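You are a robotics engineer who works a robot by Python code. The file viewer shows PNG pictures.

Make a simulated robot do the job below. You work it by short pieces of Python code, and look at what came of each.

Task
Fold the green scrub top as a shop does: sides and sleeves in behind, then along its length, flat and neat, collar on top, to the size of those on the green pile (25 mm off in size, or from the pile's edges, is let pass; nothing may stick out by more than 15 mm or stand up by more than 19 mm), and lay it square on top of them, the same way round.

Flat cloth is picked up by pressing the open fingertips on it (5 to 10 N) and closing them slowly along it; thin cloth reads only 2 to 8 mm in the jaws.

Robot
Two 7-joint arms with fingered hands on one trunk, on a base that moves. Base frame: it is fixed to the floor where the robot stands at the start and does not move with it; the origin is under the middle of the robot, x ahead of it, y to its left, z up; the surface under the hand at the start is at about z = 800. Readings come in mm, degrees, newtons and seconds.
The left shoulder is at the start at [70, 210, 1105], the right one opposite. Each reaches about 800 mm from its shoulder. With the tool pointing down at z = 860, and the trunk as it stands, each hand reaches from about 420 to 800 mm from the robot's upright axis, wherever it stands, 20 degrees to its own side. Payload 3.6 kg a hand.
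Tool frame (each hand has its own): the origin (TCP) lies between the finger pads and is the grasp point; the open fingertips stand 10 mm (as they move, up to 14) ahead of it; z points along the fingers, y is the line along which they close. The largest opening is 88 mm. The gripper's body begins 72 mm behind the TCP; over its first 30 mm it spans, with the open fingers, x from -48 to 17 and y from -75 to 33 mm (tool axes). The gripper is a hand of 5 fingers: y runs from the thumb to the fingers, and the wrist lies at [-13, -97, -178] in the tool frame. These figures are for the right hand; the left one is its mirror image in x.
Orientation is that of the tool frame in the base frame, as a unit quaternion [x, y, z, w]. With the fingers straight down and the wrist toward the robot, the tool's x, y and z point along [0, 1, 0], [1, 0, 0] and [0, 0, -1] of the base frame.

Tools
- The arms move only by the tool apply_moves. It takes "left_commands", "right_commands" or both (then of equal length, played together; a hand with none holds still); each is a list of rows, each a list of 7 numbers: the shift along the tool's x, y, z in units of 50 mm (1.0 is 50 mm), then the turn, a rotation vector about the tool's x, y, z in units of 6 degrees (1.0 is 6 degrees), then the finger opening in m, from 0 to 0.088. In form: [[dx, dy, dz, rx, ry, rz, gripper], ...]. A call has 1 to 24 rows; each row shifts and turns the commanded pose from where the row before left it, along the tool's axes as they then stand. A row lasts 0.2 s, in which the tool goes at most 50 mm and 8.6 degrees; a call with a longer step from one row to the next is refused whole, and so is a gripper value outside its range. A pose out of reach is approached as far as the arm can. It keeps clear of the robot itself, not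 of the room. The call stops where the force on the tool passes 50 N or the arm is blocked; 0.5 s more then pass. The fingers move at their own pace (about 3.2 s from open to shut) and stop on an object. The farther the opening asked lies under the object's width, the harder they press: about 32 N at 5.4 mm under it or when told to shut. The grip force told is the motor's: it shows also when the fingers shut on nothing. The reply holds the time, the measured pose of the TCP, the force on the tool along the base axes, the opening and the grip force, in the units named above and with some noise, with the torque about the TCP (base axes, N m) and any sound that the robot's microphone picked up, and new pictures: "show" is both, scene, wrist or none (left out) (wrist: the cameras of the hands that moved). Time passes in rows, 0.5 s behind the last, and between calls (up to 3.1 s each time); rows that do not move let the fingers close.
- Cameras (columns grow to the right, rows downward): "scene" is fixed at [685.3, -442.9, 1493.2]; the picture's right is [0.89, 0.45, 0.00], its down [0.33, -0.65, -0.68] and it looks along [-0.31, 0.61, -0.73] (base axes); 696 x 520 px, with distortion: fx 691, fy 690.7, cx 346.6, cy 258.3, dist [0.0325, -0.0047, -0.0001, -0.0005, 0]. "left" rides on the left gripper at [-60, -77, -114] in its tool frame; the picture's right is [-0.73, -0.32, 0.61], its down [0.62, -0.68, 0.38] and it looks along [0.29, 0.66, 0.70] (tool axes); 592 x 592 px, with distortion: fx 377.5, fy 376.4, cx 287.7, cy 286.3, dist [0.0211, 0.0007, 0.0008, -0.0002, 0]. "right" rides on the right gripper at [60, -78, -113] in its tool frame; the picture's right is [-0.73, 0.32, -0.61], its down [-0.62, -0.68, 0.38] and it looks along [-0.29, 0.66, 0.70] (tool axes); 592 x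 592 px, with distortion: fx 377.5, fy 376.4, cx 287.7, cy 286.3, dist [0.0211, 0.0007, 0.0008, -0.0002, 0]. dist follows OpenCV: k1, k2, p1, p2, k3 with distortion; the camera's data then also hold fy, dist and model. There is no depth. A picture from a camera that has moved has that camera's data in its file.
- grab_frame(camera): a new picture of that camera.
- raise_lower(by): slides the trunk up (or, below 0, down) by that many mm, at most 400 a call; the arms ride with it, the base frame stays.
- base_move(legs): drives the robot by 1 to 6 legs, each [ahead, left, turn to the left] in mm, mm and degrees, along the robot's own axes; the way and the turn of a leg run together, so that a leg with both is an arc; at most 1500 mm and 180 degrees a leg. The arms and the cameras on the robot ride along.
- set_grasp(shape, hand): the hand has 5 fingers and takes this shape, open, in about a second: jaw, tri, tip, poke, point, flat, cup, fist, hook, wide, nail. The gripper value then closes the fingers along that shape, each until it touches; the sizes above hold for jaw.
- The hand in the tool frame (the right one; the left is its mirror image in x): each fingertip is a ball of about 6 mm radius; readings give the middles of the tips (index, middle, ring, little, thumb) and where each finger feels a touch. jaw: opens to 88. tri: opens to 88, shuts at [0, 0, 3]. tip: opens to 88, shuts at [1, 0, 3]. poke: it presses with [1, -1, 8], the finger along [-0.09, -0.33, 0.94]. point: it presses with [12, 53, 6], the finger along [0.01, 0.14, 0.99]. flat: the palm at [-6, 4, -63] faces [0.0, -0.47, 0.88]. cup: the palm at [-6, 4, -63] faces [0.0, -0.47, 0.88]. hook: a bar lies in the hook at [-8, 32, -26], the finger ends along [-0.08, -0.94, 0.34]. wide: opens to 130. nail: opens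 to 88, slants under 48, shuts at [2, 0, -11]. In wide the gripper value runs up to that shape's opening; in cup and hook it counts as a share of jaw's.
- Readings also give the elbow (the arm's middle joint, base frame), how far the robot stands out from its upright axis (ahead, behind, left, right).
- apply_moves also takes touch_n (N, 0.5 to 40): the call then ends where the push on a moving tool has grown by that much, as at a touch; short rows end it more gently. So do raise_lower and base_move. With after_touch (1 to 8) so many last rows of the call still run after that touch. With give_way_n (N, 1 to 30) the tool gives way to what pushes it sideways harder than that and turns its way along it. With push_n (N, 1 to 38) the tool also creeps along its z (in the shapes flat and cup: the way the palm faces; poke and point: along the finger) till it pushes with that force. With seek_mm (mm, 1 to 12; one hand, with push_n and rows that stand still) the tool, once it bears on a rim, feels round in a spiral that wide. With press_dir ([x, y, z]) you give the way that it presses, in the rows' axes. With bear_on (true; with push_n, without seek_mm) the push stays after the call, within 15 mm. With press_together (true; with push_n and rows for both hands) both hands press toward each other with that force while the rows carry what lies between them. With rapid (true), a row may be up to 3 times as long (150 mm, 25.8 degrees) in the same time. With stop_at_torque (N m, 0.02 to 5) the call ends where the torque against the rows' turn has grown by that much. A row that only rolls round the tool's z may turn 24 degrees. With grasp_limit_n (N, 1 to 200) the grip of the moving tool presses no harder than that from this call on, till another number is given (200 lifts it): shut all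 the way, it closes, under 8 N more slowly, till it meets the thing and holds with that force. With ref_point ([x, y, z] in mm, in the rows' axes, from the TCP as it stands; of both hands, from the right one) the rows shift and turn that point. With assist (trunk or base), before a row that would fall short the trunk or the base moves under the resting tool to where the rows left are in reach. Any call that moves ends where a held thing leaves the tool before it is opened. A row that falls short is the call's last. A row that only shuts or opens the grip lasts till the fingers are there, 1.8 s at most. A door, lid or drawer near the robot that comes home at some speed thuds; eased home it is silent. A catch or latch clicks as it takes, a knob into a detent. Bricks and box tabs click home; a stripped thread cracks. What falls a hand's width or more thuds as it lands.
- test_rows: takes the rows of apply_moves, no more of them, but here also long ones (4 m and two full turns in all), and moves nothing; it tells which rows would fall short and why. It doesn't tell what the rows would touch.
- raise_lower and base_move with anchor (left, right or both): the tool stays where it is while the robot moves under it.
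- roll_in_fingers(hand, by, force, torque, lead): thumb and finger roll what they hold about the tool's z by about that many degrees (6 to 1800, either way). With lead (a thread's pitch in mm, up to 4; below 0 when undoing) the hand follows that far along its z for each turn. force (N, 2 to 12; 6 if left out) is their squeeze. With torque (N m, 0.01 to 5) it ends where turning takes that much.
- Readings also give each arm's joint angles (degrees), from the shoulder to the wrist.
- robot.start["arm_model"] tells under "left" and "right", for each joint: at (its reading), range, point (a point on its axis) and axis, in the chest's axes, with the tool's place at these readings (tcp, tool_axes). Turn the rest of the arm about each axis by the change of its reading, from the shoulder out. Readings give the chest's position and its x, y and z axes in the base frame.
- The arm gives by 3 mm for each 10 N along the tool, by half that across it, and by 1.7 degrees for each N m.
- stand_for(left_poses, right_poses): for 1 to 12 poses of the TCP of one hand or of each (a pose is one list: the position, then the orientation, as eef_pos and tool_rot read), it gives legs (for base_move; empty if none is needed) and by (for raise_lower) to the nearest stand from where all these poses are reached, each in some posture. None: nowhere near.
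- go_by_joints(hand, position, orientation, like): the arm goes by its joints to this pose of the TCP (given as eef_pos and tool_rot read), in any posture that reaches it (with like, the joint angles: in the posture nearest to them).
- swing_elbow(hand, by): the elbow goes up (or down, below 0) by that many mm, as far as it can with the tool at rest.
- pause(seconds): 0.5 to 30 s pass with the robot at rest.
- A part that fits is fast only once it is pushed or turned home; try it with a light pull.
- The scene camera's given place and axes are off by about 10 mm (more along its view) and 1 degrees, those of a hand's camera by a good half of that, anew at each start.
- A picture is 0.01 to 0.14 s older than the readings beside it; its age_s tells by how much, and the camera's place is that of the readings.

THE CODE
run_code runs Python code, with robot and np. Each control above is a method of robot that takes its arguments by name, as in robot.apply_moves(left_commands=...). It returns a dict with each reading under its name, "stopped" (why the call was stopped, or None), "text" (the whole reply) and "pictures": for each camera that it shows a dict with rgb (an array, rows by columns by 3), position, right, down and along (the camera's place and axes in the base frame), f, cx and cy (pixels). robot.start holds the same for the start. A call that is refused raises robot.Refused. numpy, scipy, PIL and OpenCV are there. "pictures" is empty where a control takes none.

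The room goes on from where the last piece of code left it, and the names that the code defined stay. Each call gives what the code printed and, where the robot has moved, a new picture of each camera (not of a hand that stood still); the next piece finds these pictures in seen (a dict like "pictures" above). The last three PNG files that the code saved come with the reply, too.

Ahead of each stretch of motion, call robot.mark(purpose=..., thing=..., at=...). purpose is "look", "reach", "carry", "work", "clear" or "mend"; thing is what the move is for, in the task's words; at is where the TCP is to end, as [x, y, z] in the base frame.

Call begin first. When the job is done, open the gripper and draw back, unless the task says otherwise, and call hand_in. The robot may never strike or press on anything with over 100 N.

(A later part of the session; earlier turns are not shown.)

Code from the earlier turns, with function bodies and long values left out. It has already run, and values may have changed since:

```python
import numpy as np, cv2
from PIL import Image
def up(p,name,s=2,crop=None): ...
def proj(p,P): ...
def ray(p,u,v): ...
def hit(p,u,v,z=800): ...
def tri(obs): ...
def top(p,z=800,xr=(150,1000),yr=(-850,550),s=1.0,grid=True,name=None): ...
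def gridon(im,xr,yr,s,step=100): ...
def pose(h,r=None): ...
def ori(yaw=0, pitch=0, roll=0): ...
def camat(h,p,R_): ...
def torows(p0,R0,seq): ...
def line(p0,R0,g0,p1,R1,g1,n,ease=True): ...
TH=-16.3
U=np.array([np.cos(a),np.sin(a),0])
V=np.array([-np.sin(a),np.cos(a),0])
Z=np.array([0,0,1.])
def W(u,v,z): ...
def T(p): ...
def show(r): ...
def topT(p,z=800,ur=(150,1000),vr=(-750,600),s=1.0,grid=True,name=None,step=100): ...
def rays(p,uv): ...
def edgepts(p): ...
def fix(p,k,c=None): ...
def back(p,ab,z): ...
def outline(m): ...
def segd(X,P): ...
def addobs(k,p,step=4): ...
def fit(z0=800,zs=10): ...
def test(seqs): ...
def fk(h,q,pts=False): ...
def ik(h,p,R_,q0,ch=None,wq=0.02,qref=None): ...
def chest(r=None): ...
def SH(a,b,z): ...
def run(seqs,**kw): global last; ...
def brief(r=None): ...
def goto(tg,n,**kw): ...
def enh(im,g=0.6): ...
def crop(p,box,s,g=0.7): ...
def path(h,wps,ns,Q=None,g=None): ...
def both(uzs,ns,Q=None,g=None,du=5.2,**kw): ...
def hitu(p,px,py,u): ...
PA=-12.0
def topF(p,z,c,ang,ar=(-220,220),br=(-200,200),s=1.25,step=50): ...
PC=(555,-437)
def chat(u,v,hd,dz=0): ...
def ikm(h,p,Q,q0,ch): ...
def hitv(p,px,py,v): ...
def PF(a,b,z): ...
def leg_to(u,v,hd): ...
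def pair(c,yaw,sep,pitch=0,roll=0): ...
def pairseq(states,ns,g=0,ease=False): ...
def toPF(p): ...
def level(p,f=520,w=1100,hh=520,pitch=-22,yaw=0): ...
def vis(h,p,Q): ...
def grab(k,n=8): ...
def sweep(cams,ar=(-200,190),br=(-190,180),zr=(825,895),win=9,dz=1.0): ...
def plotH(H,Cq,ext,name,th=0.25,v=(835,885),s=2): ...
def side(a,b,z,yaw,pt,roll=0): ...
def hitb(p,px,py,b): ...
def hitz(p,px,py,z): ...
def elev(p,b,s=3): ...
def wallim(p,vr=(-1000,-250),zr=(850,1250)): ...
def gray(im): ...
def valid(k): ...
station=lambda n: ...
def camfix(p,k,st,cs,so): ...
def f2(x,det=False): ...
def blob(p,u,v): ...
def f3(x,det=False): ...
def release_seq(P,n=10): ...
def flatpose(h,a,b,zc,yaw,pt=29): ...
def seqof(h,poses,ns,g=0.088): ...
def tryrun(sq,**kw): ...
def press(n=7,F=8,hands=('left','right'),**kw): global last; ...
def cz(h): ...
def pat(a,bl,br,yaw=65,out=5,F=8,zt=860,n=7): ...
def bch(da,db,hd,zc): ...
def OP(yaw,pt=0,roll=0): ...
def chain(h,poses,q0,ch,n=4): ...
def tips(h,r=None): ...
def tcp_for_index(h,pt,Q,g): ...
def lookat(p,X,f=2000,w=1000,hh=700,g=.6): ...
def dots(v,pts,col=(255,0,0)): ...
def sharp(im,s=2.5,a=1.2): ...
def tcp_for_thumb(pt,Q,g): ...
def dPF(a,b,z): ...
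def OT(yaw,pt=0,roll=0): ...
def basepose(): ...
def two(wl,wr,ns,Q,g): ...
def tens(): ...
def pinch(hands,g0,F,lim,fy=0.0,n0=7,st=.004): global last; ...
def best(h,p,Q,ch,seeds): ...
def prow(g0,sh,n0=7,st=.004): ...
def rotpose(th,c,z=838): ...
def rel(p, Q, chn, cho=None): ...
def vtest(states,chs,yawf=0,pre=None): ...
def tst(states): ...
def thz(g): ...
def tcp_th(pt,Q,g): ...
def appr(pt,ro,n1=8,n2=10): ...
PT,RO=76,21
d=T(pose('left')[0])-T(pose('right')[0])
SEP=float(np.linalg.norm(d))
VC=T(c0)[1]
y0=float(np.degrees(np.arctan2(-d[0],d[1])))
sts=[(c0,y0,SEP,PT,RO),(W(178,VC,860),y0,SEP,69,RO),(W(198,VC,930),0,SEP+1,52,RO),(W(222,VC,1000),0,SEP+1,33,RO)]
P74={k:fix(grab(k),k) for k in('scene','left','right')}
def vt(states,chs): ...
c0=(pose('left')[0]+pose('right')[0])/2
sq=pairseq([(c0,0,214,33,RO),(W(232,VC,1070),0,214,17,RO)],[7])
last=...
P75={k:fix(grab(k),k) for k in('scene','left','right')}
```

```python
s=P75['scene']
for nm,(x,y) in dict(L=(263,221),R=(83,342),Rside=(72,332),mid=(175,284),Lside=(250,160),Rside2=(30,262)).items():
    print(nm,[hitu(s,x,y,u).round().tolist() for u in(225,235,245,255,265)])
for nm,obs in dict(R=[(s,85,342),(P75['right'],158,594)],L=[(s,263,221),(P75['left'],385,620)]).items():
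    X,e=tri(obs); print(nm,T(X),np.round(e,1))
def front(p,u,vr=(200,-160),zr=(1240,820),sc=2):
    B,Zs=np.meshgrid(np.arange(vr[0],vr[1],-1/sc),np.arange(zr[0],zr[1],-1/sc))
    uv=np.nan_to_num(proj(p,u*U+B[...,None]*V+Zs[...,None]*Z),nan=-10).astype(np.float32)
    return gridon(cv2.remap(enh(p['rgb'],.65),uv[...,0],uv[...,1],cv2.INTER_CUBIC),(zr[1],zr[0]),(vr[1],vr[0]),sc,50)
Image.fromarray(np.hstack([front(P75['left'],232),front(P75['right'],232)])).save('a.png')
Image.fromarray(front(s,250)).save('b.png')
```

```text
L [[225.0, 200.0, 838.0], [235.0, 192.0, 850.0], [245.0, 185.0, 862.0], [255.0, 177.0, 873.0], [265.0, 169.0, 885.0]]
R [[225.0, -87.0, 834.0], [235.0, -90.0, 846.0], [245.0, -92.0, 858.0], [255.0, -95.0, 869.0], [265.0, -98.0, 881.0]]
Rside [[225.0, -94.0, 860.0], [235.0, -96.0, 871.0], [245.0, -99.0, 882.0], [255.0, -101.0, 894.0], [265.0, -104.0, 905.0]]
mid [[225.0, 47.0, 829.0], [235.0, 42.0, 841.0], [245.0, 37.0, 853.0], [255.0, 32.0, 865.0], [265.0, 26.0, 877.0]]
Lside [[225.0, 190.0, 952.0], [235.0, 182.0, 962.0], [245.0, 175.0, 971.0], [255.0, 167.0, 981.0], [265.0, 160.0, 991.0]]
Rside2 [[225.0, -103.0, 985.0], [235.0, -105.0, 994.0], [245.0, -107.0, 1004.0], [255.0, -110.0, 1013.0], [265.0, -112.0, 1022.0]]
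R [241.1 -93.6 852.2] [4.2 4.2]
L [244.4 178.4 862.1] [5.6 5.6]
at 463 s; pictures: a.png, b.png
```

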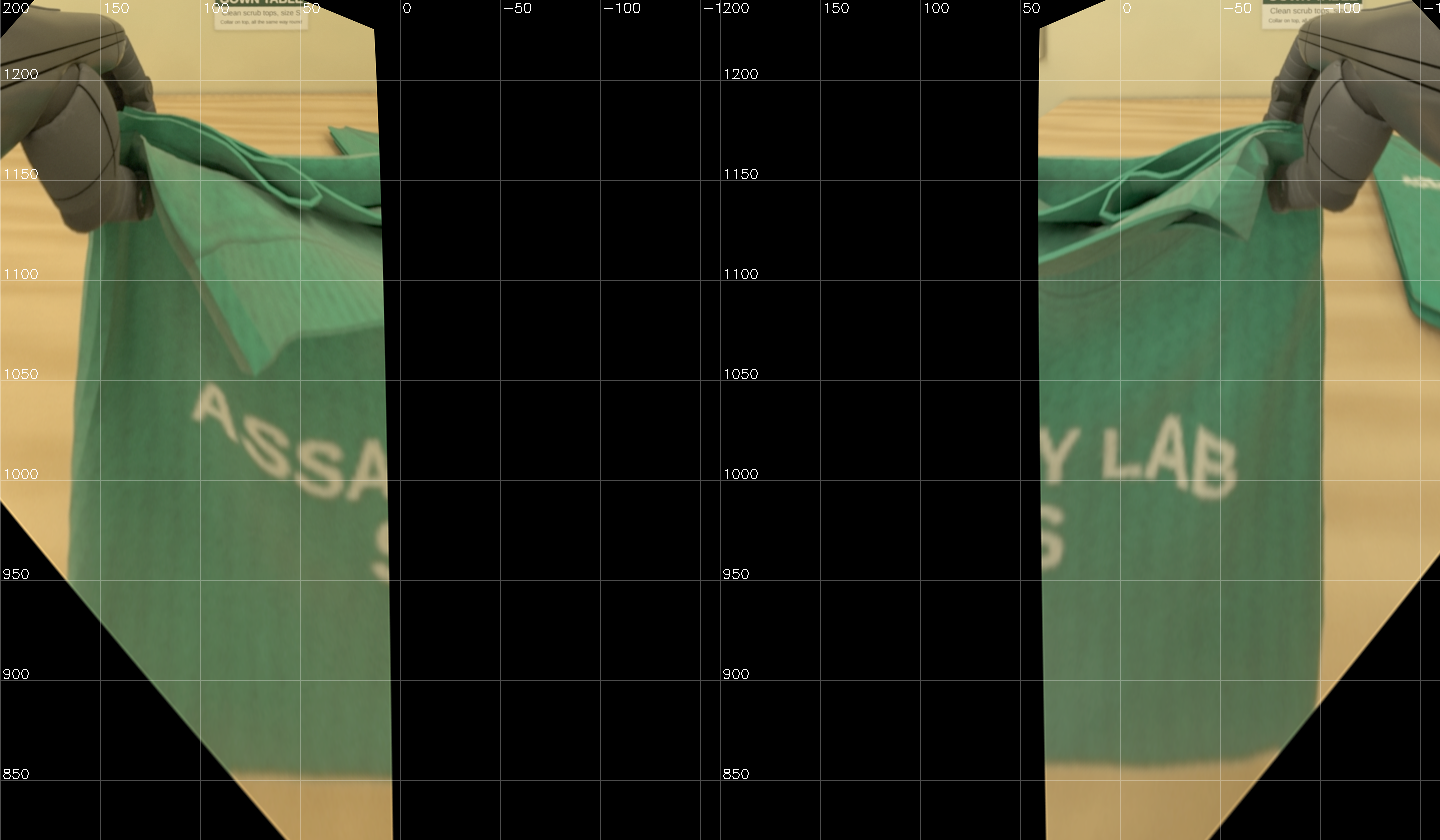

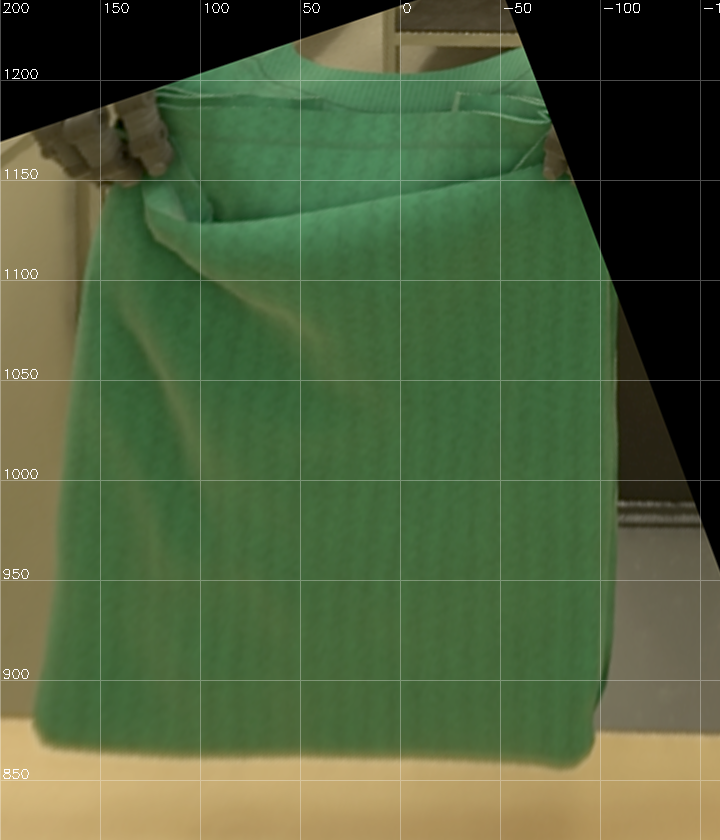

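```python
def pseq(states,ns,g=0):
    # state: (centre, yaw, sep, pitch, roll, dz_left_minus_right)
    out=pairseq([s[:5] for s in states],ns,g); k=0
    for s0,s1,n in zip(states[:-1],states[1:],ns):
        for i in range(1,n+1):
            dz=s0[5]+(s1[5]-s0[5])*i/n
            for h,sg in(('left',.5),('right',-.5)):
                p,Q,g_=out[h][k]; out[h][k]=(p+Z*dz*sg,Q,g_)
            k+=1
    return out
c0=(pose('left')[0]+pose('right')[0])/2; bp=basepose(); print(bp,T(c0))
sq=pseq([(c0,0,214,17,RO,0),(W(205,VC-1,1165),0,214,14,RO,-1),(W(50,VC-10,1178),0,214,3,RO,-7),(W(25,VC-11,1178),0,214,1,RO,-8)],[3,9,3])
_,tb=bch(-95,0,0,1240); print(tb)
robot.mark(purpose='carry',thing='folded green scrub top',at=PF(-161,-122,1182).tolist())
if tryrun(sq):
    brief()
    last=robot.base_move(legs=[leg_to(tb[0],tb[1],PA)]); brief(); print(basepose(),toPF(pose('left')[0]),toPF(pose('right')[0]))
P76={k:fix(grab(k),k) for k in('left','right')}
Image.fromarray(np.hstack([enh(P76['left']['rgb']),enh(P76['right']['rgb'])])).save('b.png')
```

```text
[-441.1   24.7    0.1] [ 232.8   24.1 1154.3]
[ -59.3 -311.5    0. ]
left [  24.4  120.8 1174.1] F [-1.1, -0.2, -1.0] w 6.8 gf 15.3 q [88.0, 52.3, -67.8, 129.4, 68.4, -79.9, 83.5]
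right [  24.2  -93.6 1182.7] F [0.9, -0.2, -1.1] w 4.0 gf 14.6 q [114.7, 59.0, -96.2, 129.4, 77.0, -64.7, 83.9]
t 466.6 chest [-412.6, 145.9, 1242.1] stopped None
   left_fingertips: [[-5.5, 9.0, 3.5], [9.4, 10.2, 3.4], [23.2, 4.9, 0.6], [36.1, 5.6, -10.0], [-1.2, -6.6, 0.8]]
   right_fingertips: [[3.7, 10.3, 3.9], [-9.0, 8.8, 3.2], [-22.8, 2.6, 0.5], [-36.7, 4.4, -9.9], [1.7, -6.4, 2.3]]
   left joints allow a turn about the tool's z of: [130.0, -110.0]
   right joints allow a turn about the tool's z of: [100.0, -120.0]
left [ 412.5 -323.9 1174.1] F [-1.0, 0.2, -1.6] w 6.8 gf 14.8 q [88.1, 52.3, -67.7, 129.9, 68.5, -80.2, 83.8]
right [ 365.8 -532.5 1182.2] F [0.3, -0.3, -1.0] w 4.0 gf 15.3 q [114.9, 59.2, -96.1, 129.7, 77.1, -64.8, 84.1]
t 469.8 chest [-143.1, -288.3, 1242.2] stopped None
   left_fingertips: [[-5.5, 9.0, 3.5], [9.4, 10.2, 3.4], [23.2, 4.9, 0.6], [36.1, 5.6, -10.0], [-1.6, -6.8, 1.0]]
   right_fingertips: [[3.7, 10.3, 3.9], [-9.0, 8.8, 3.2], [-23.1, 3.3, 0.7], [-36.7, 4.4, -9.9], [0.0, -6.7, 1.5]]
[ -63.4 -310.7  -12.7] [-162.9   81.  1174.1] [-165.2 -132.8 1182.2]
at 471 s; pictures: scene, right, left, b.png
```

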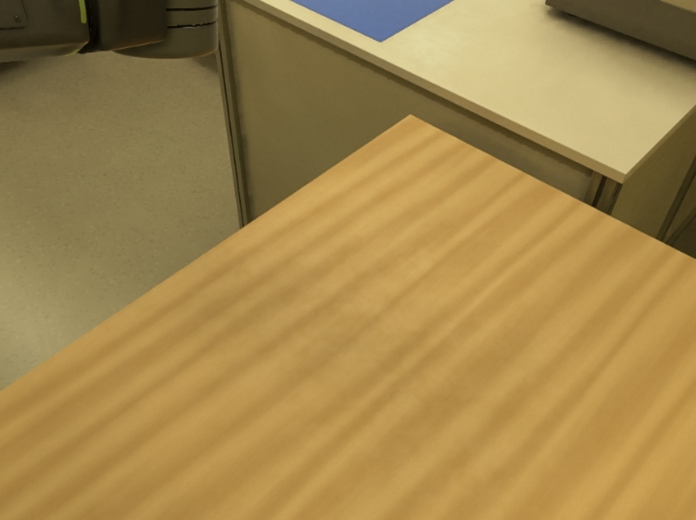

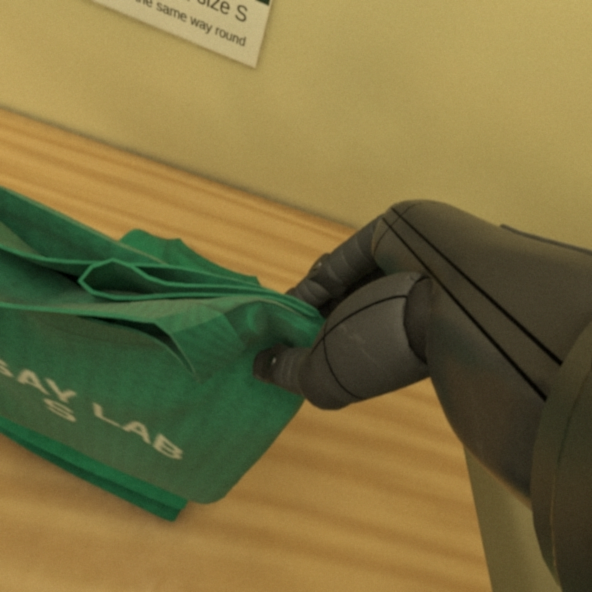

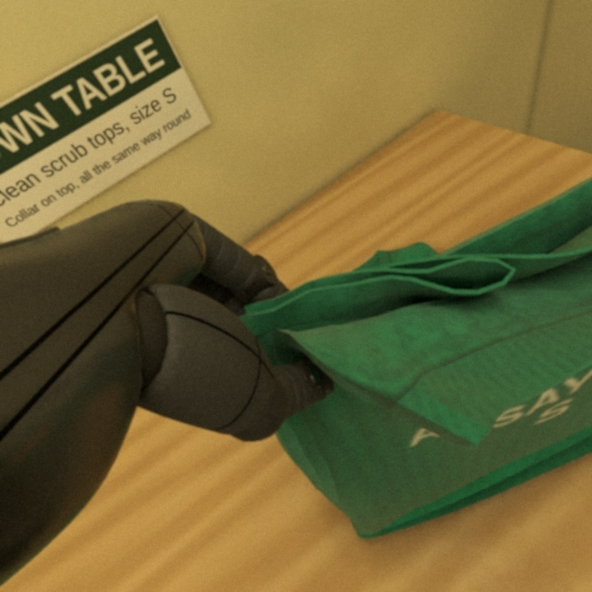

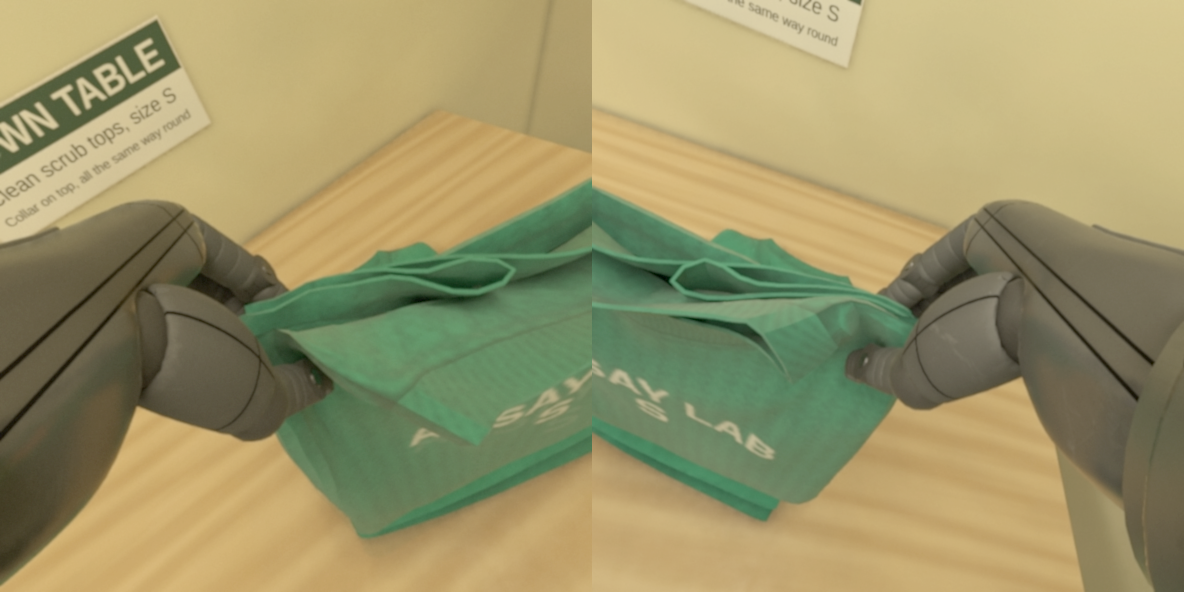

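```python
for k in('left','right'): print(k,toPF(P76[k]['position']))
Image.fromarray(np.hstack([enh(topF(P76[k],830,PC,PA,(-260,220),(-200,200),1.7),.7) for k in('left','right')])).save('a.png')
Image.fromarray(np.hstack([enh(topF(P76[k],882,PC,PA,(-260,-40),(-200,200),1.7),.7) for k in('left','right')])).save('b.png')
Image.fromarray(np.hstack([sharp(crop(P76['left'],(270,380,592,560),3,.6)),sharp(crop(P76['right'],(0,380,322,560),3,.6))])).save('c.png')
```

```text
left [-242.7   73.  1298.4]
right [-253.8 -115.4 1311.9]
at 471 s; pictures: a.png, b.png, c.png
```

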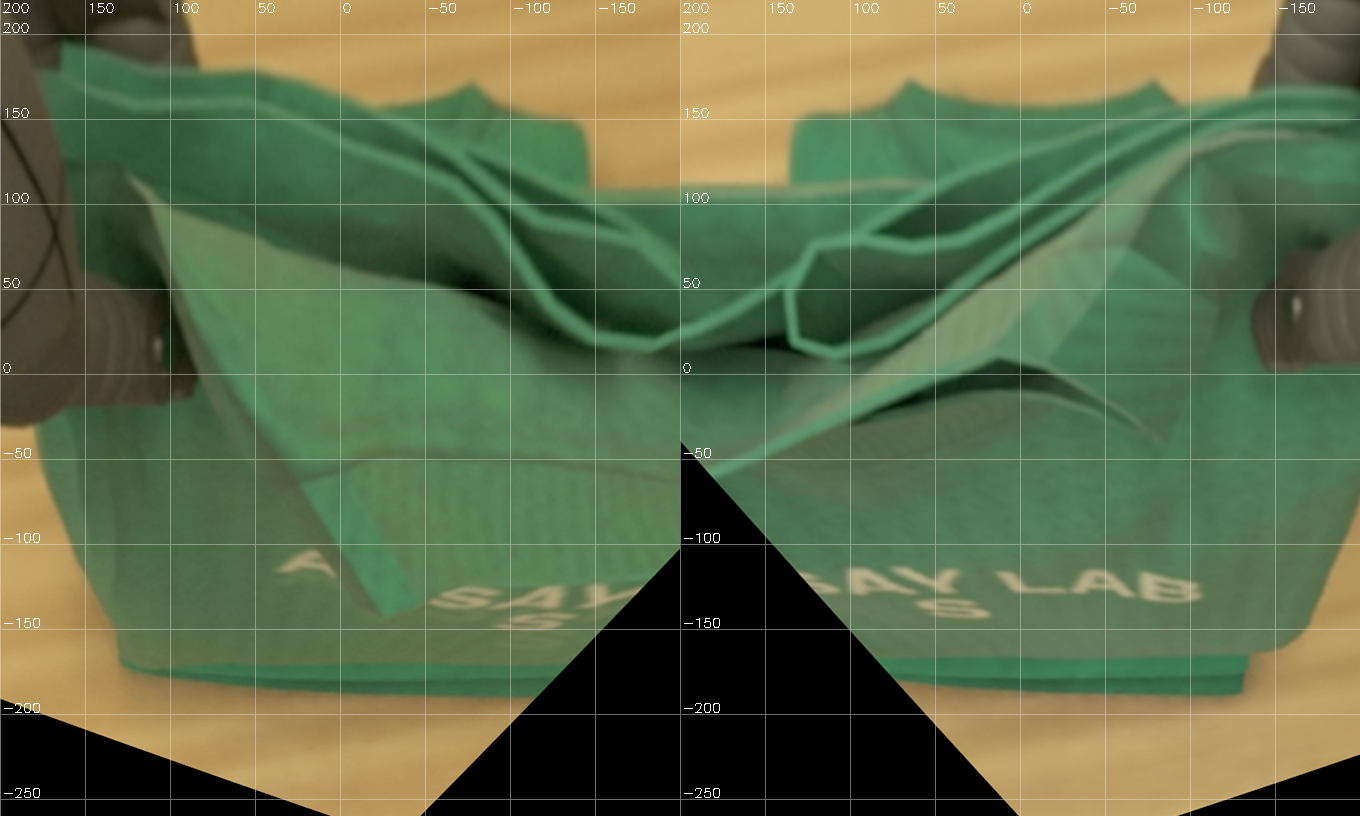

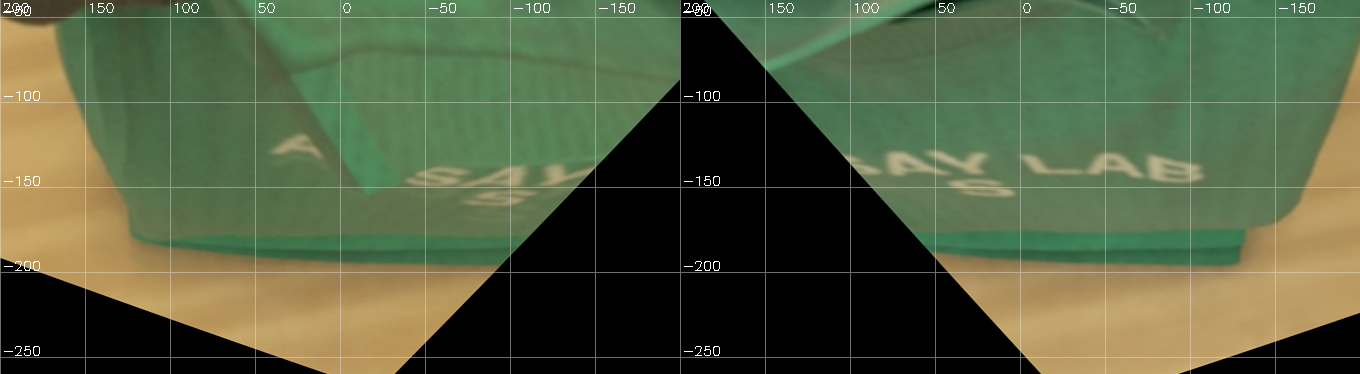

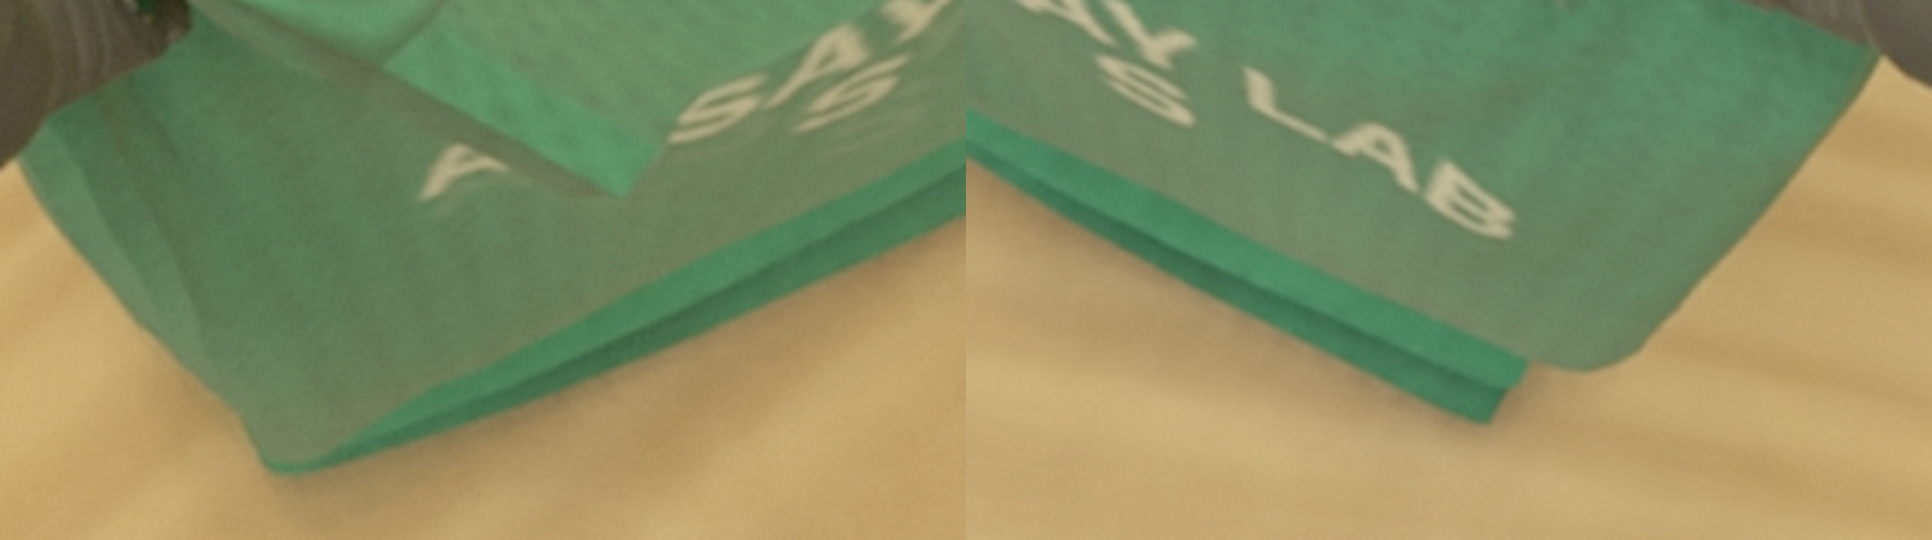

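```python
c0=(pose('left')[0]+pose('right')[0])/2; BC=-8.5
sts=[(c0,-12.7,214,1,RO,-8),(PF(-171,BC,1152),PA,214,-2,RO,-8),(PF(-170,BC,1128),PA,214,-4,RO,-8),(PF(-146,BC,1112),PA+.2,214,-8,RO,-8),(PF(-88,BC,1075),PA+.5,214,-14,RO,-7),(PF(-22,BC,1017),PA+.9,214,-20,RO,-6)]
sq=pseq(sts,[5,4,3,6,6])
robot.mark(purpose='carry',thing='folded green scrub top',at=sq['right'][-1][0].tolist())
tryrun(sq); brief(); print(toPF(pose('left')[0]),toPF(pose('right')[0]))
P77={k:fix(grab(k),k) for k in('left','right')}
Image.fromarray(np.hstack([enh(P77['left']['rgb']),enh(P77['right']['rgb'])])).save('b.png')
Image.fromarray(np.hstack([enh(topF(P77[k],838,PC,PA,(-260,220),(-200,200),1.7),.7) for k in('left','right')])).save('a.png')
for k in('left','right'): print(k,toPF(P77[k]['position']))
```

```text
left [ 552.6 -334.6 1013.9] F [-1.8, 0.5, -0.7] w 6.8 gf 14.9 q [81.9, 35.9, -85.3, 80.0, 82.2, -63.5, 55.6]
right [ 510.5 -544.1 1020.2] F [0.6, 0.0, -0.4] w 4.0 gf 14.9 q [91.7, 33.5, -99.9, 77.2, 93.6, -56.5, 52.0]
t 476.7 chest [-143.3, -284.3, 1245.6] stopped None
   left_fingertips: [[-5.5, 9.0, 3.5], [9.4, 10.2, 3.4], [23.2, 4.9, 0.6], [36.1, 5.6, -10.0], [-0.8, -7.9, 1.1]]
   right_fingertips: [[3.7, 10.3, 3.9], [-9.0, 8.8, 3.2], [-23.2, 3.4, 0.2], [-36.7, 4.4, -9.9], [0.0, -6.7, 1.5]]
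   left joints allow a turn about the tool's z of: [80.0, -70.0]
   right joints allow a turn about the tool's z of: [60.0, -80.0]
[ -23.6   99.6 1013.9] [ -21.2 -114.  1020.2]
left [ -51.6   87.9 1157.6]
right [ -57.1 -101.3 1171.4]
at 477 s; pictures: scene, right, left, b.png, a.png
```

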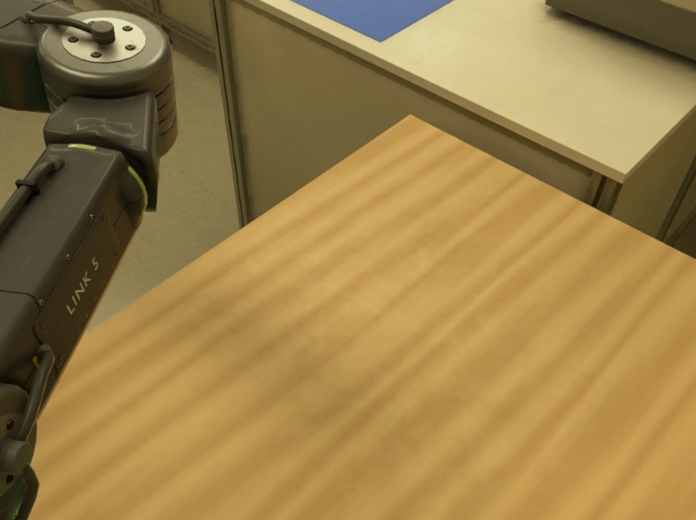

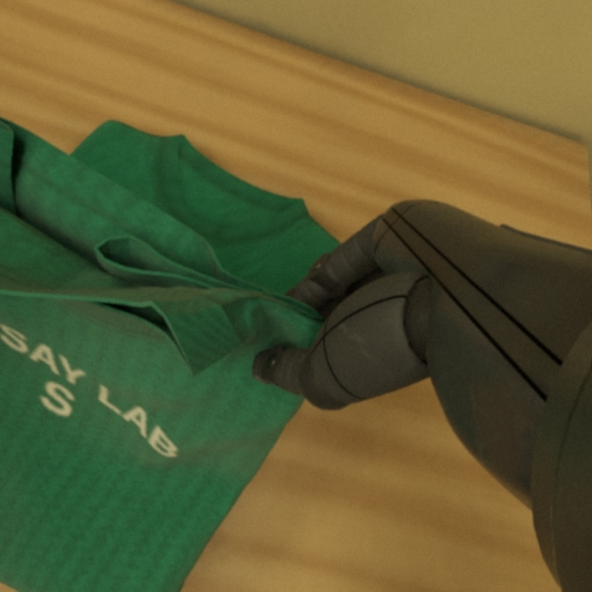

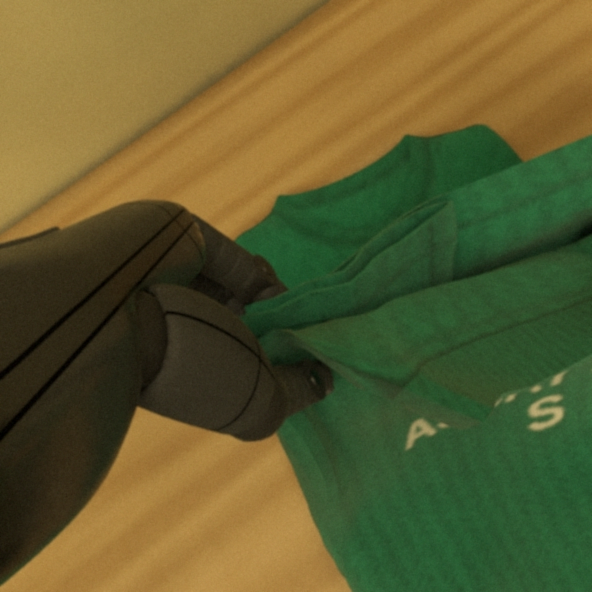

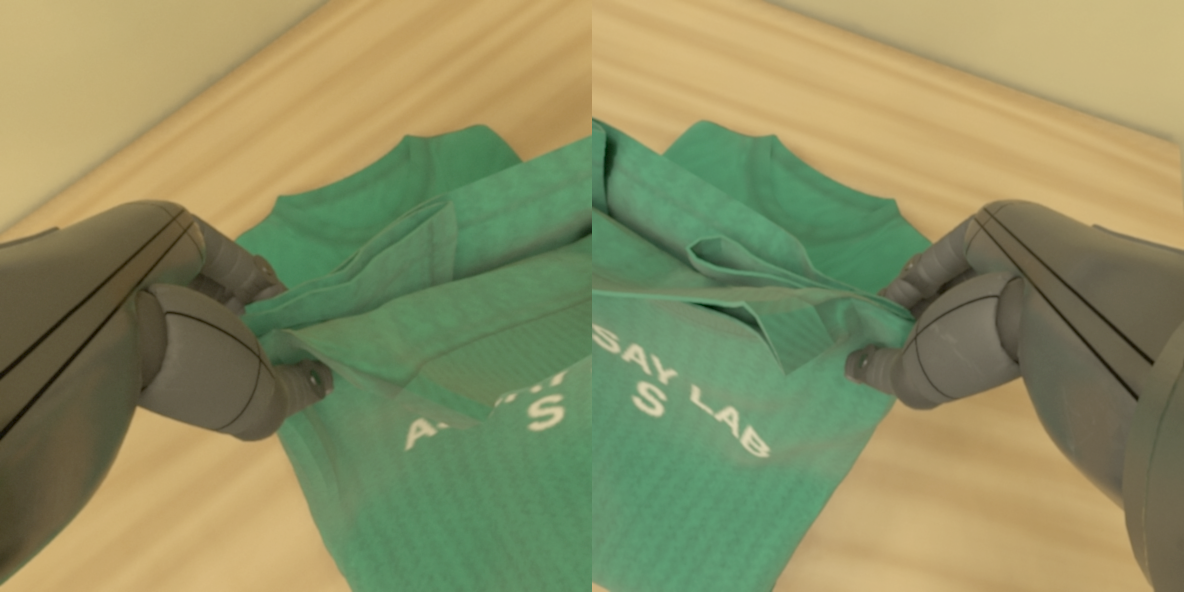

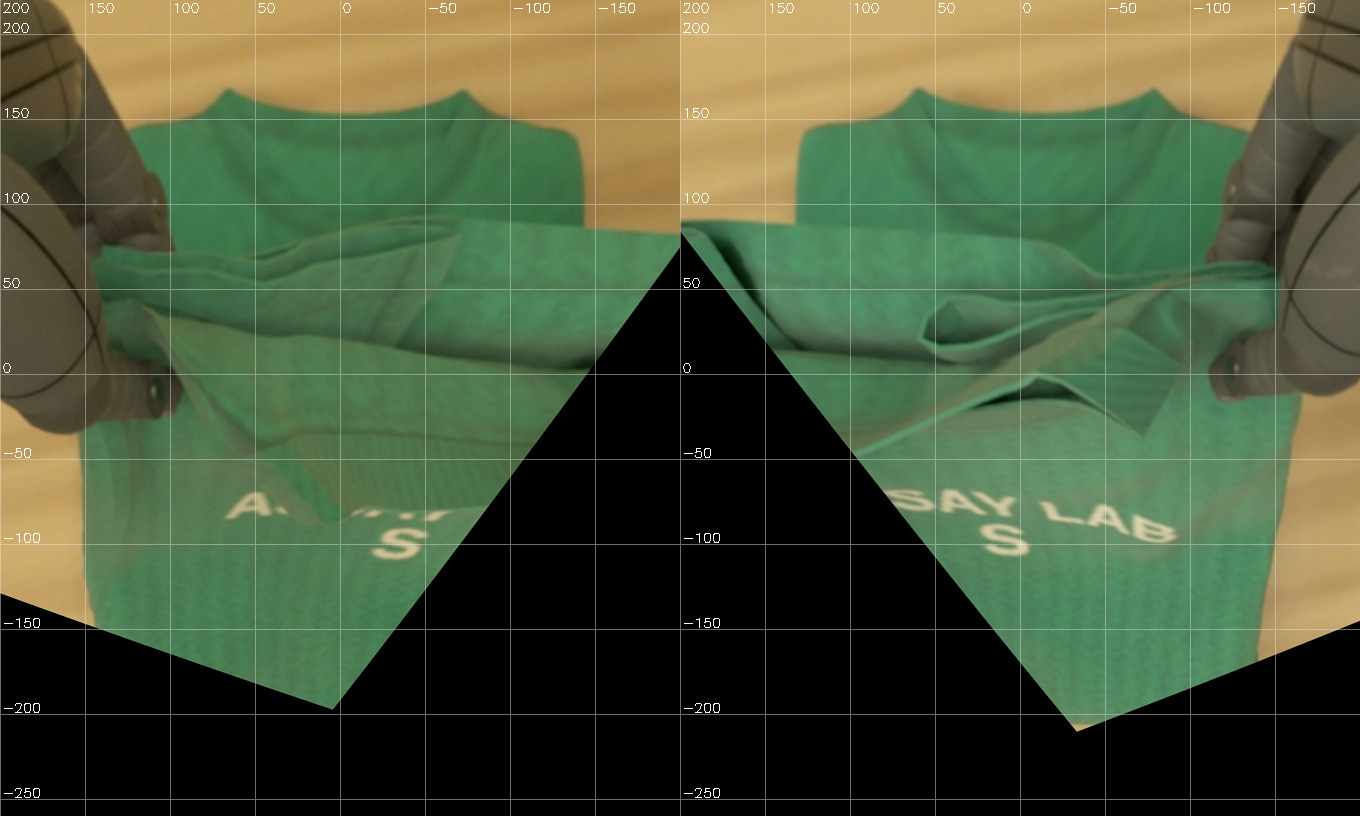

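```python
_,t3=bch(55,0,0,1240); leg=leg_to(t3[0],t3[1],PA); print(t3,leg)
robot.mark(purpose='carry',thing='folded green scrub top',at=PF(119,-115,855).tolist())
last=robot.base_move(legs=[leg],anchor='both'); brief(); print(basepose(),toPF(pose('left')[0]),toPF(pose('right')[0]))
c0=(pose('left')[0]+pose('right')[0])/2
for pe in(-40,-50,-58):
    sts=[(c0,PA+.9,214,-20,RO,-6),(PF(50,BC,955),PA+1.4,214,-20+(pe+20)*.55,RO,-4),(PF(98,BC,895),PA+1.9,214,pe+3,RO,-1),(PF(115,BC,856),PA+2.1,214,pe,RO,0),(PF(175,BC,858),PA+2.1,250,pe+5,RO,0)]
    sq=pseq(sts,[6,6,5,4]); print(pe,robot.test_rows(**{h+'_commands':torows(*pose(h),sq[h]) for h in sq})['text'].split('\n')[0][:400])
```

```text
[  87.4 -342.7    0. ] [154.3597345552427, 1.1653620938914593, 0.5999999999999979]
left [ 553.6 -335.  1014.6] F [-1.2, 0.3, -0.7] w 6.8 gf 15.4 q [80.9, 53.3, -87.7, 121.1, 71.0, -65.8, 81.6]
right [ 512.4 -543.6 1021.6] F [0.3, -1.1, -1.2] w 4.0 gf 14.9 q [97.8, 52.6, -106.1, 120.4, 77.0, -56.5, 81.2]
t 480.8 chest [-6.6, -357.4, 1243.1] stopped None
   left_fingertips: [[-5.5, 9.0, 3.5], [9.4, 10.2, 3.4], [23.2, 4.9, 0.6], [36.1, 5.6, -10.0], [-0.8, -7.9, 1.1]]
   right_fingertips: [[3.7, 10.3, 3.9], [-9.0, 8.8, 3.2], [-23.2, 3.4, 0.2], [-36.7, 4.4, -9.9], [0.0, -6.7, 1.5]]
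[  92.4 -343.9  -11.9] [ -22.6   99.5 1014.6] [ -19.5 -113.2 1021.6]
-40 left hand would fall short: row 20, 21 (row 20: the arm is stretched; short by 8.0 mm and 0.0 degrees; the last pose is in reach with the trunk moved by -50.0 mm; with assist the robot looks for a place from which the rows are in reach)
-50 left hand would fall short: row 17, 18, 19, 20, 21 (row 17: the arm is stretched; short by 10.0 mm and 1.0 degrees; no clear posture reaches the last pose from here; it does with the base 100.0 mm ahead and 0.0 to the left; it does with the tool turned by [-6.0, -28.0, 8.0] degrees about the base axes; with assist the robot looks for a place from which the rows are in reach)
-58 left hand would fall short: row 13, 14, 15, 16, 17, 18, 19, 20, 21 (row 13: joint 6 at its end (1 is at the shoulder); short by 7.0 mm and 1.0 degrees; no clear posture reaches the last pose from here; it does with the base 100.0 mm ahead and 0.0 to the left and the trunk moved by -150.0; with assist the robot looks for a place from which the rows are in reach)
at 481 s; pictures: scene
```

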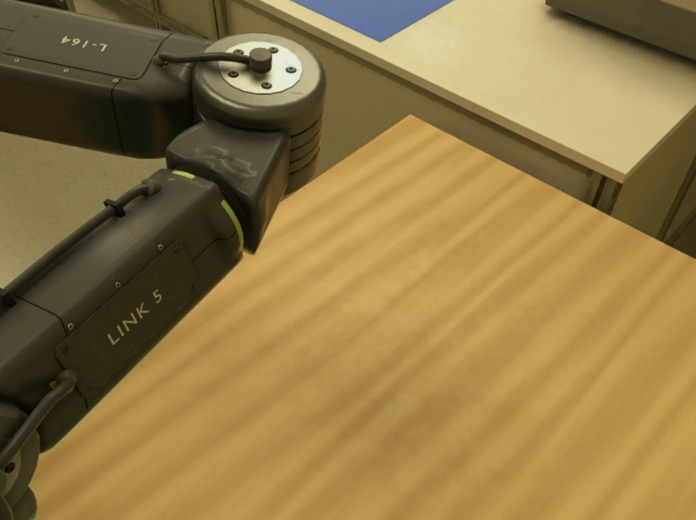

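```python
sts=[(c0,PA+.9,213,-20,RO,-6),(PF(52,BC,957),PA+1.4,214,-40,RO,-4),(PF(98,BC,900),PA+1.9,214,-46,RO,-1),(PF(113,BC,862),PA+2.1,214,-43,RO,0)]
sq=pseq(sts,[7,6,5])
robot.mark(purpose='carry',thing='folded green scrub top',at=sq['right'][-1][0].tolist())
tryrun(sq); brief(); print(toPF(pose('left')[0]),toPF(pose('right')[0]))
P78={k:fix(grab(k),k) for k in('left','right')}
Image.fromarray(np.hstack([enh(P78['left']['rgb']),enh(P78['right']['rgb'])])).save('b.png')
Image.fromarray(np.hstack([enh(topF(P78[k],850,PC,PA,(-100,220),(-200,200),1.7),.7) for k in('left','right')])).save('a.png')
for k in('left','right'): print(k,toPF(P78[k]['position']))
```

```text
left [ 682.3 -363.6  862.3] F [-2.6, 1.1, -0.1] w 6.8 gf 14.6 q [70.1, 17.0, -89.4, 41.1, 99.0, -68.8, 34.8]
right [ 644.8 -573.4  861.8] F [1.0, -0.7, 0.9] w 3.6 gf 14.7 q [72.9, 12.9, -98.1, 32.1, 109.0, -68.9, 25.4]
t 486.1 chest [-5.4, -358.3, 1243.7] stopped None
   left_fingertips: [[-5.5, 9.0, 3.5], [9.4, 10.2, 3.4], [23.2, 4.9, 0.6], [36.1, 5.6, -10.0], [-0.8, -7.9, 1.1]]
   right_fingertips: [[3.7, 10.3, 3.9], [-9.0, 8.8, 3.2], [-23.2, 3.4, 0.2], [-36.7, 4.4, -9.9], [0.0, -6.7, 1.5]]
   left joints allow a turn about the tool's z of: [40.0, -30.0]
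   right joints allow a turn about the tool's z of: [20.0, -20.0]
[109.2  98.2 862.3] [ 116.2 -114.7  861.8]
left [ 139.9   88.2 1005.4]
right [ 141.5 -100.  1014.8]
at 486 s; pictures: scene, right, left, b.png, a.png
```

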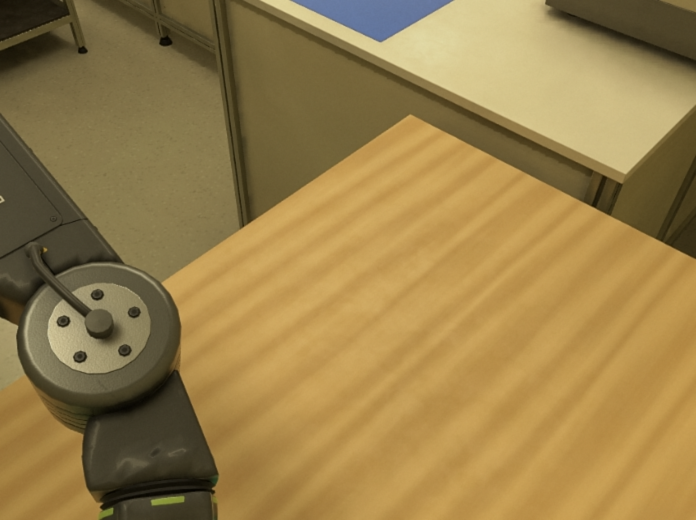

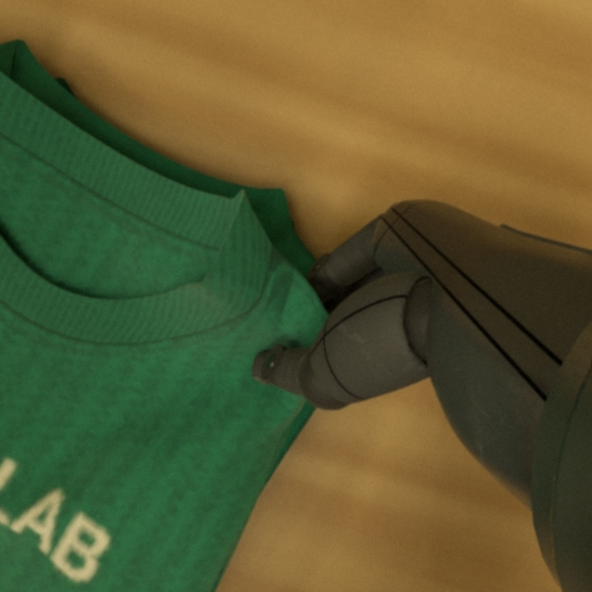

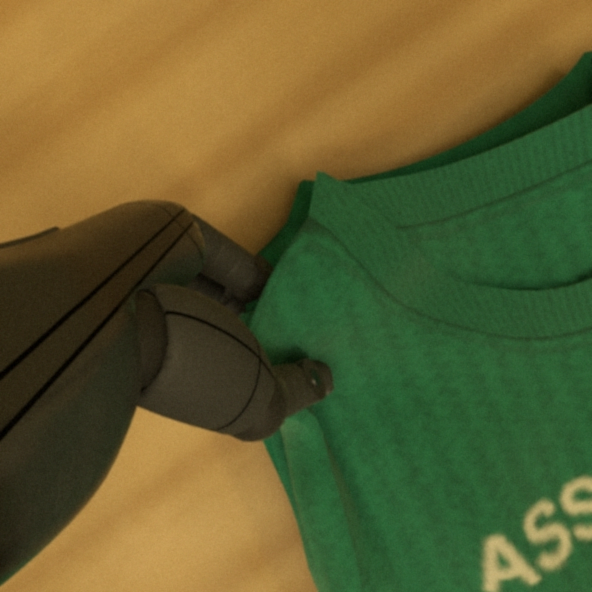

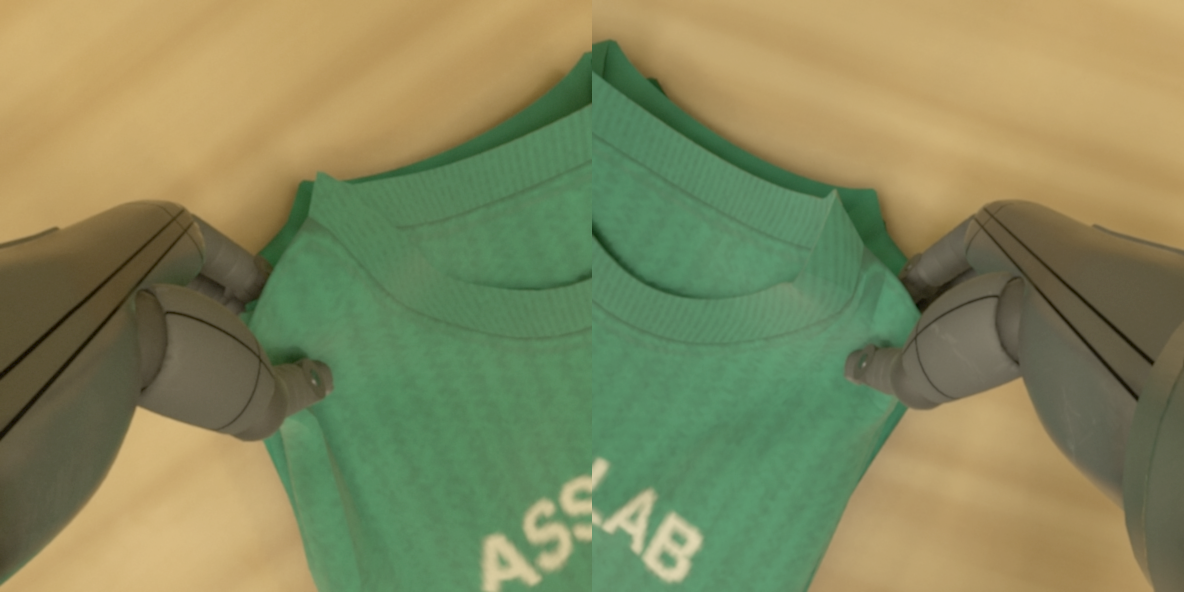

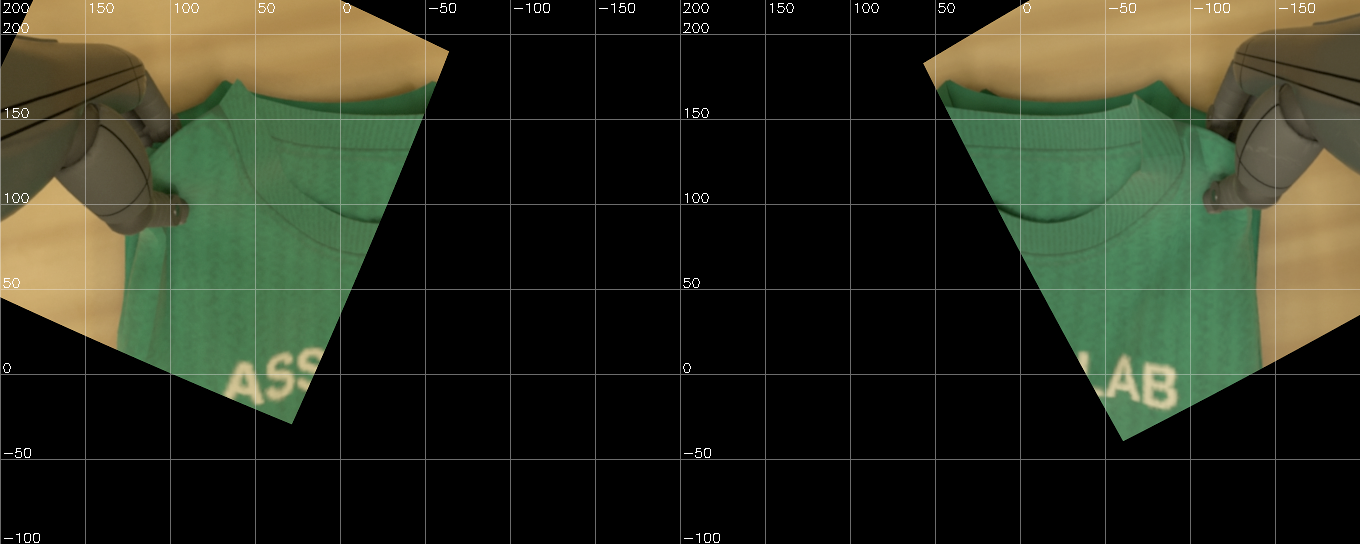

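```python
def fin(h,g): return np.array([(-5 if h=='left' else 5)*0-(-9 if h=='left' else 9),g*500+8,3])
sq={}
for h in('left','right'):
    sg=1 if h=='left' else -1
    p,Q=pose(h); f0=toPF(p+Q.apply(fin(h,.005))); print(h,f0)
    s=[]
    def st(a,b,z,pt,g,ro=RO):
        Q=ori(TH+PA+2,pt,-sg*ro); return (PF(a,b,z)-Q.apply(fin(h,g)),Q,g)
    for g in(.008,.013,.018,.023): s.append(st(f0[0]+1,f0[1],f0[2],-43,g))
    n=8
    for i in range(1,n+1):
        t=i/n; s.append(st(f0[0]+1+(180-f0[0])*t,f0[1]+sg*28*t,f0[2]-1,-43+16*t,.023+.027*t))
    e=s[-1]; 
    s+=line(*e,*st(190,f0[1]+sg*45,900,-20,.055),3,ease=False)
    e=s[-1]
    s+=line(*e,PF(-20,-6+sg*150,1040),ori(TH+PA,-16,-sg*RO),.06,9)
    sq[h]=s
robot.mark(purpose='clear',thing='folded green scrub top',at=sq['right'][-1][0].tolist())
tryrun(sq); brief(); print(toPF(pose('left')[0]),toPF(pose('right')[0]))
P79={k:fix(grab(k),k) for k in('left','right')}
Image.fromarray(np.hstack([enh(P79['left']['rgb']),enh(P79['right']['rgb'])])).save('b.png')
Image.fromarray(np.hstack([enh(topF(P79[k],848,PC,PA,(-240,220),(-200,200),1.7),.7) for k in('left','right')])).save('a.png')
for k in('left','right'): print(k,toPF(P79[k]['position']))
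```

```text
left [112.6 105.7 850.7]
right [ 120.1 -121.9  850.3]
left [ 564.  -291.3 1040. ] F [-1.6, 0.5, -0.3] w 62.0 gf 0.1 q [88.5, 62.0, -92.4, 124.3, 74.1, -62.3, 75.6]
right [ 502.2 -585.7 1040.5] F [0.8, -0.5, 0.2] w 60.0 gf 0.1 q [102.4, 61.6, -108.5, 124.3, 76.9, -55.1, 76.9]
t 491.4 chest [-6.6, -357.4, 1243.8] stopped None
   left_fingertips: [[-4.9, 36.3, 4.7], [10.6, 35.0, 3.1], [23.2, 35.8, 1.0], [34.9, 34.7, -9.8], [0.2, -35.5, 3.4]]
   right_fingertips: [[4.4, 36.5, 3.3], [-9.7, 35.8, 3.2], [-22.3, 35.6, -0.3], [-35.6, 36.3, -11.1], [0.3, -35.9, 3.4]]
   left joints allow a turn about the tool's z of: [120.0, -100.0]
   right joints allow a turn about the tool's z of: [100.0, -120.0]
[ -21.5  144.4 1040. ] [ -20.8 -156.4 1040.5]
left [ -59.2  132.1 1181.2]
right [ -66.5 -144.  1188.8]
at 491 s; pictures: scene, right, left, b.png, a.png
```

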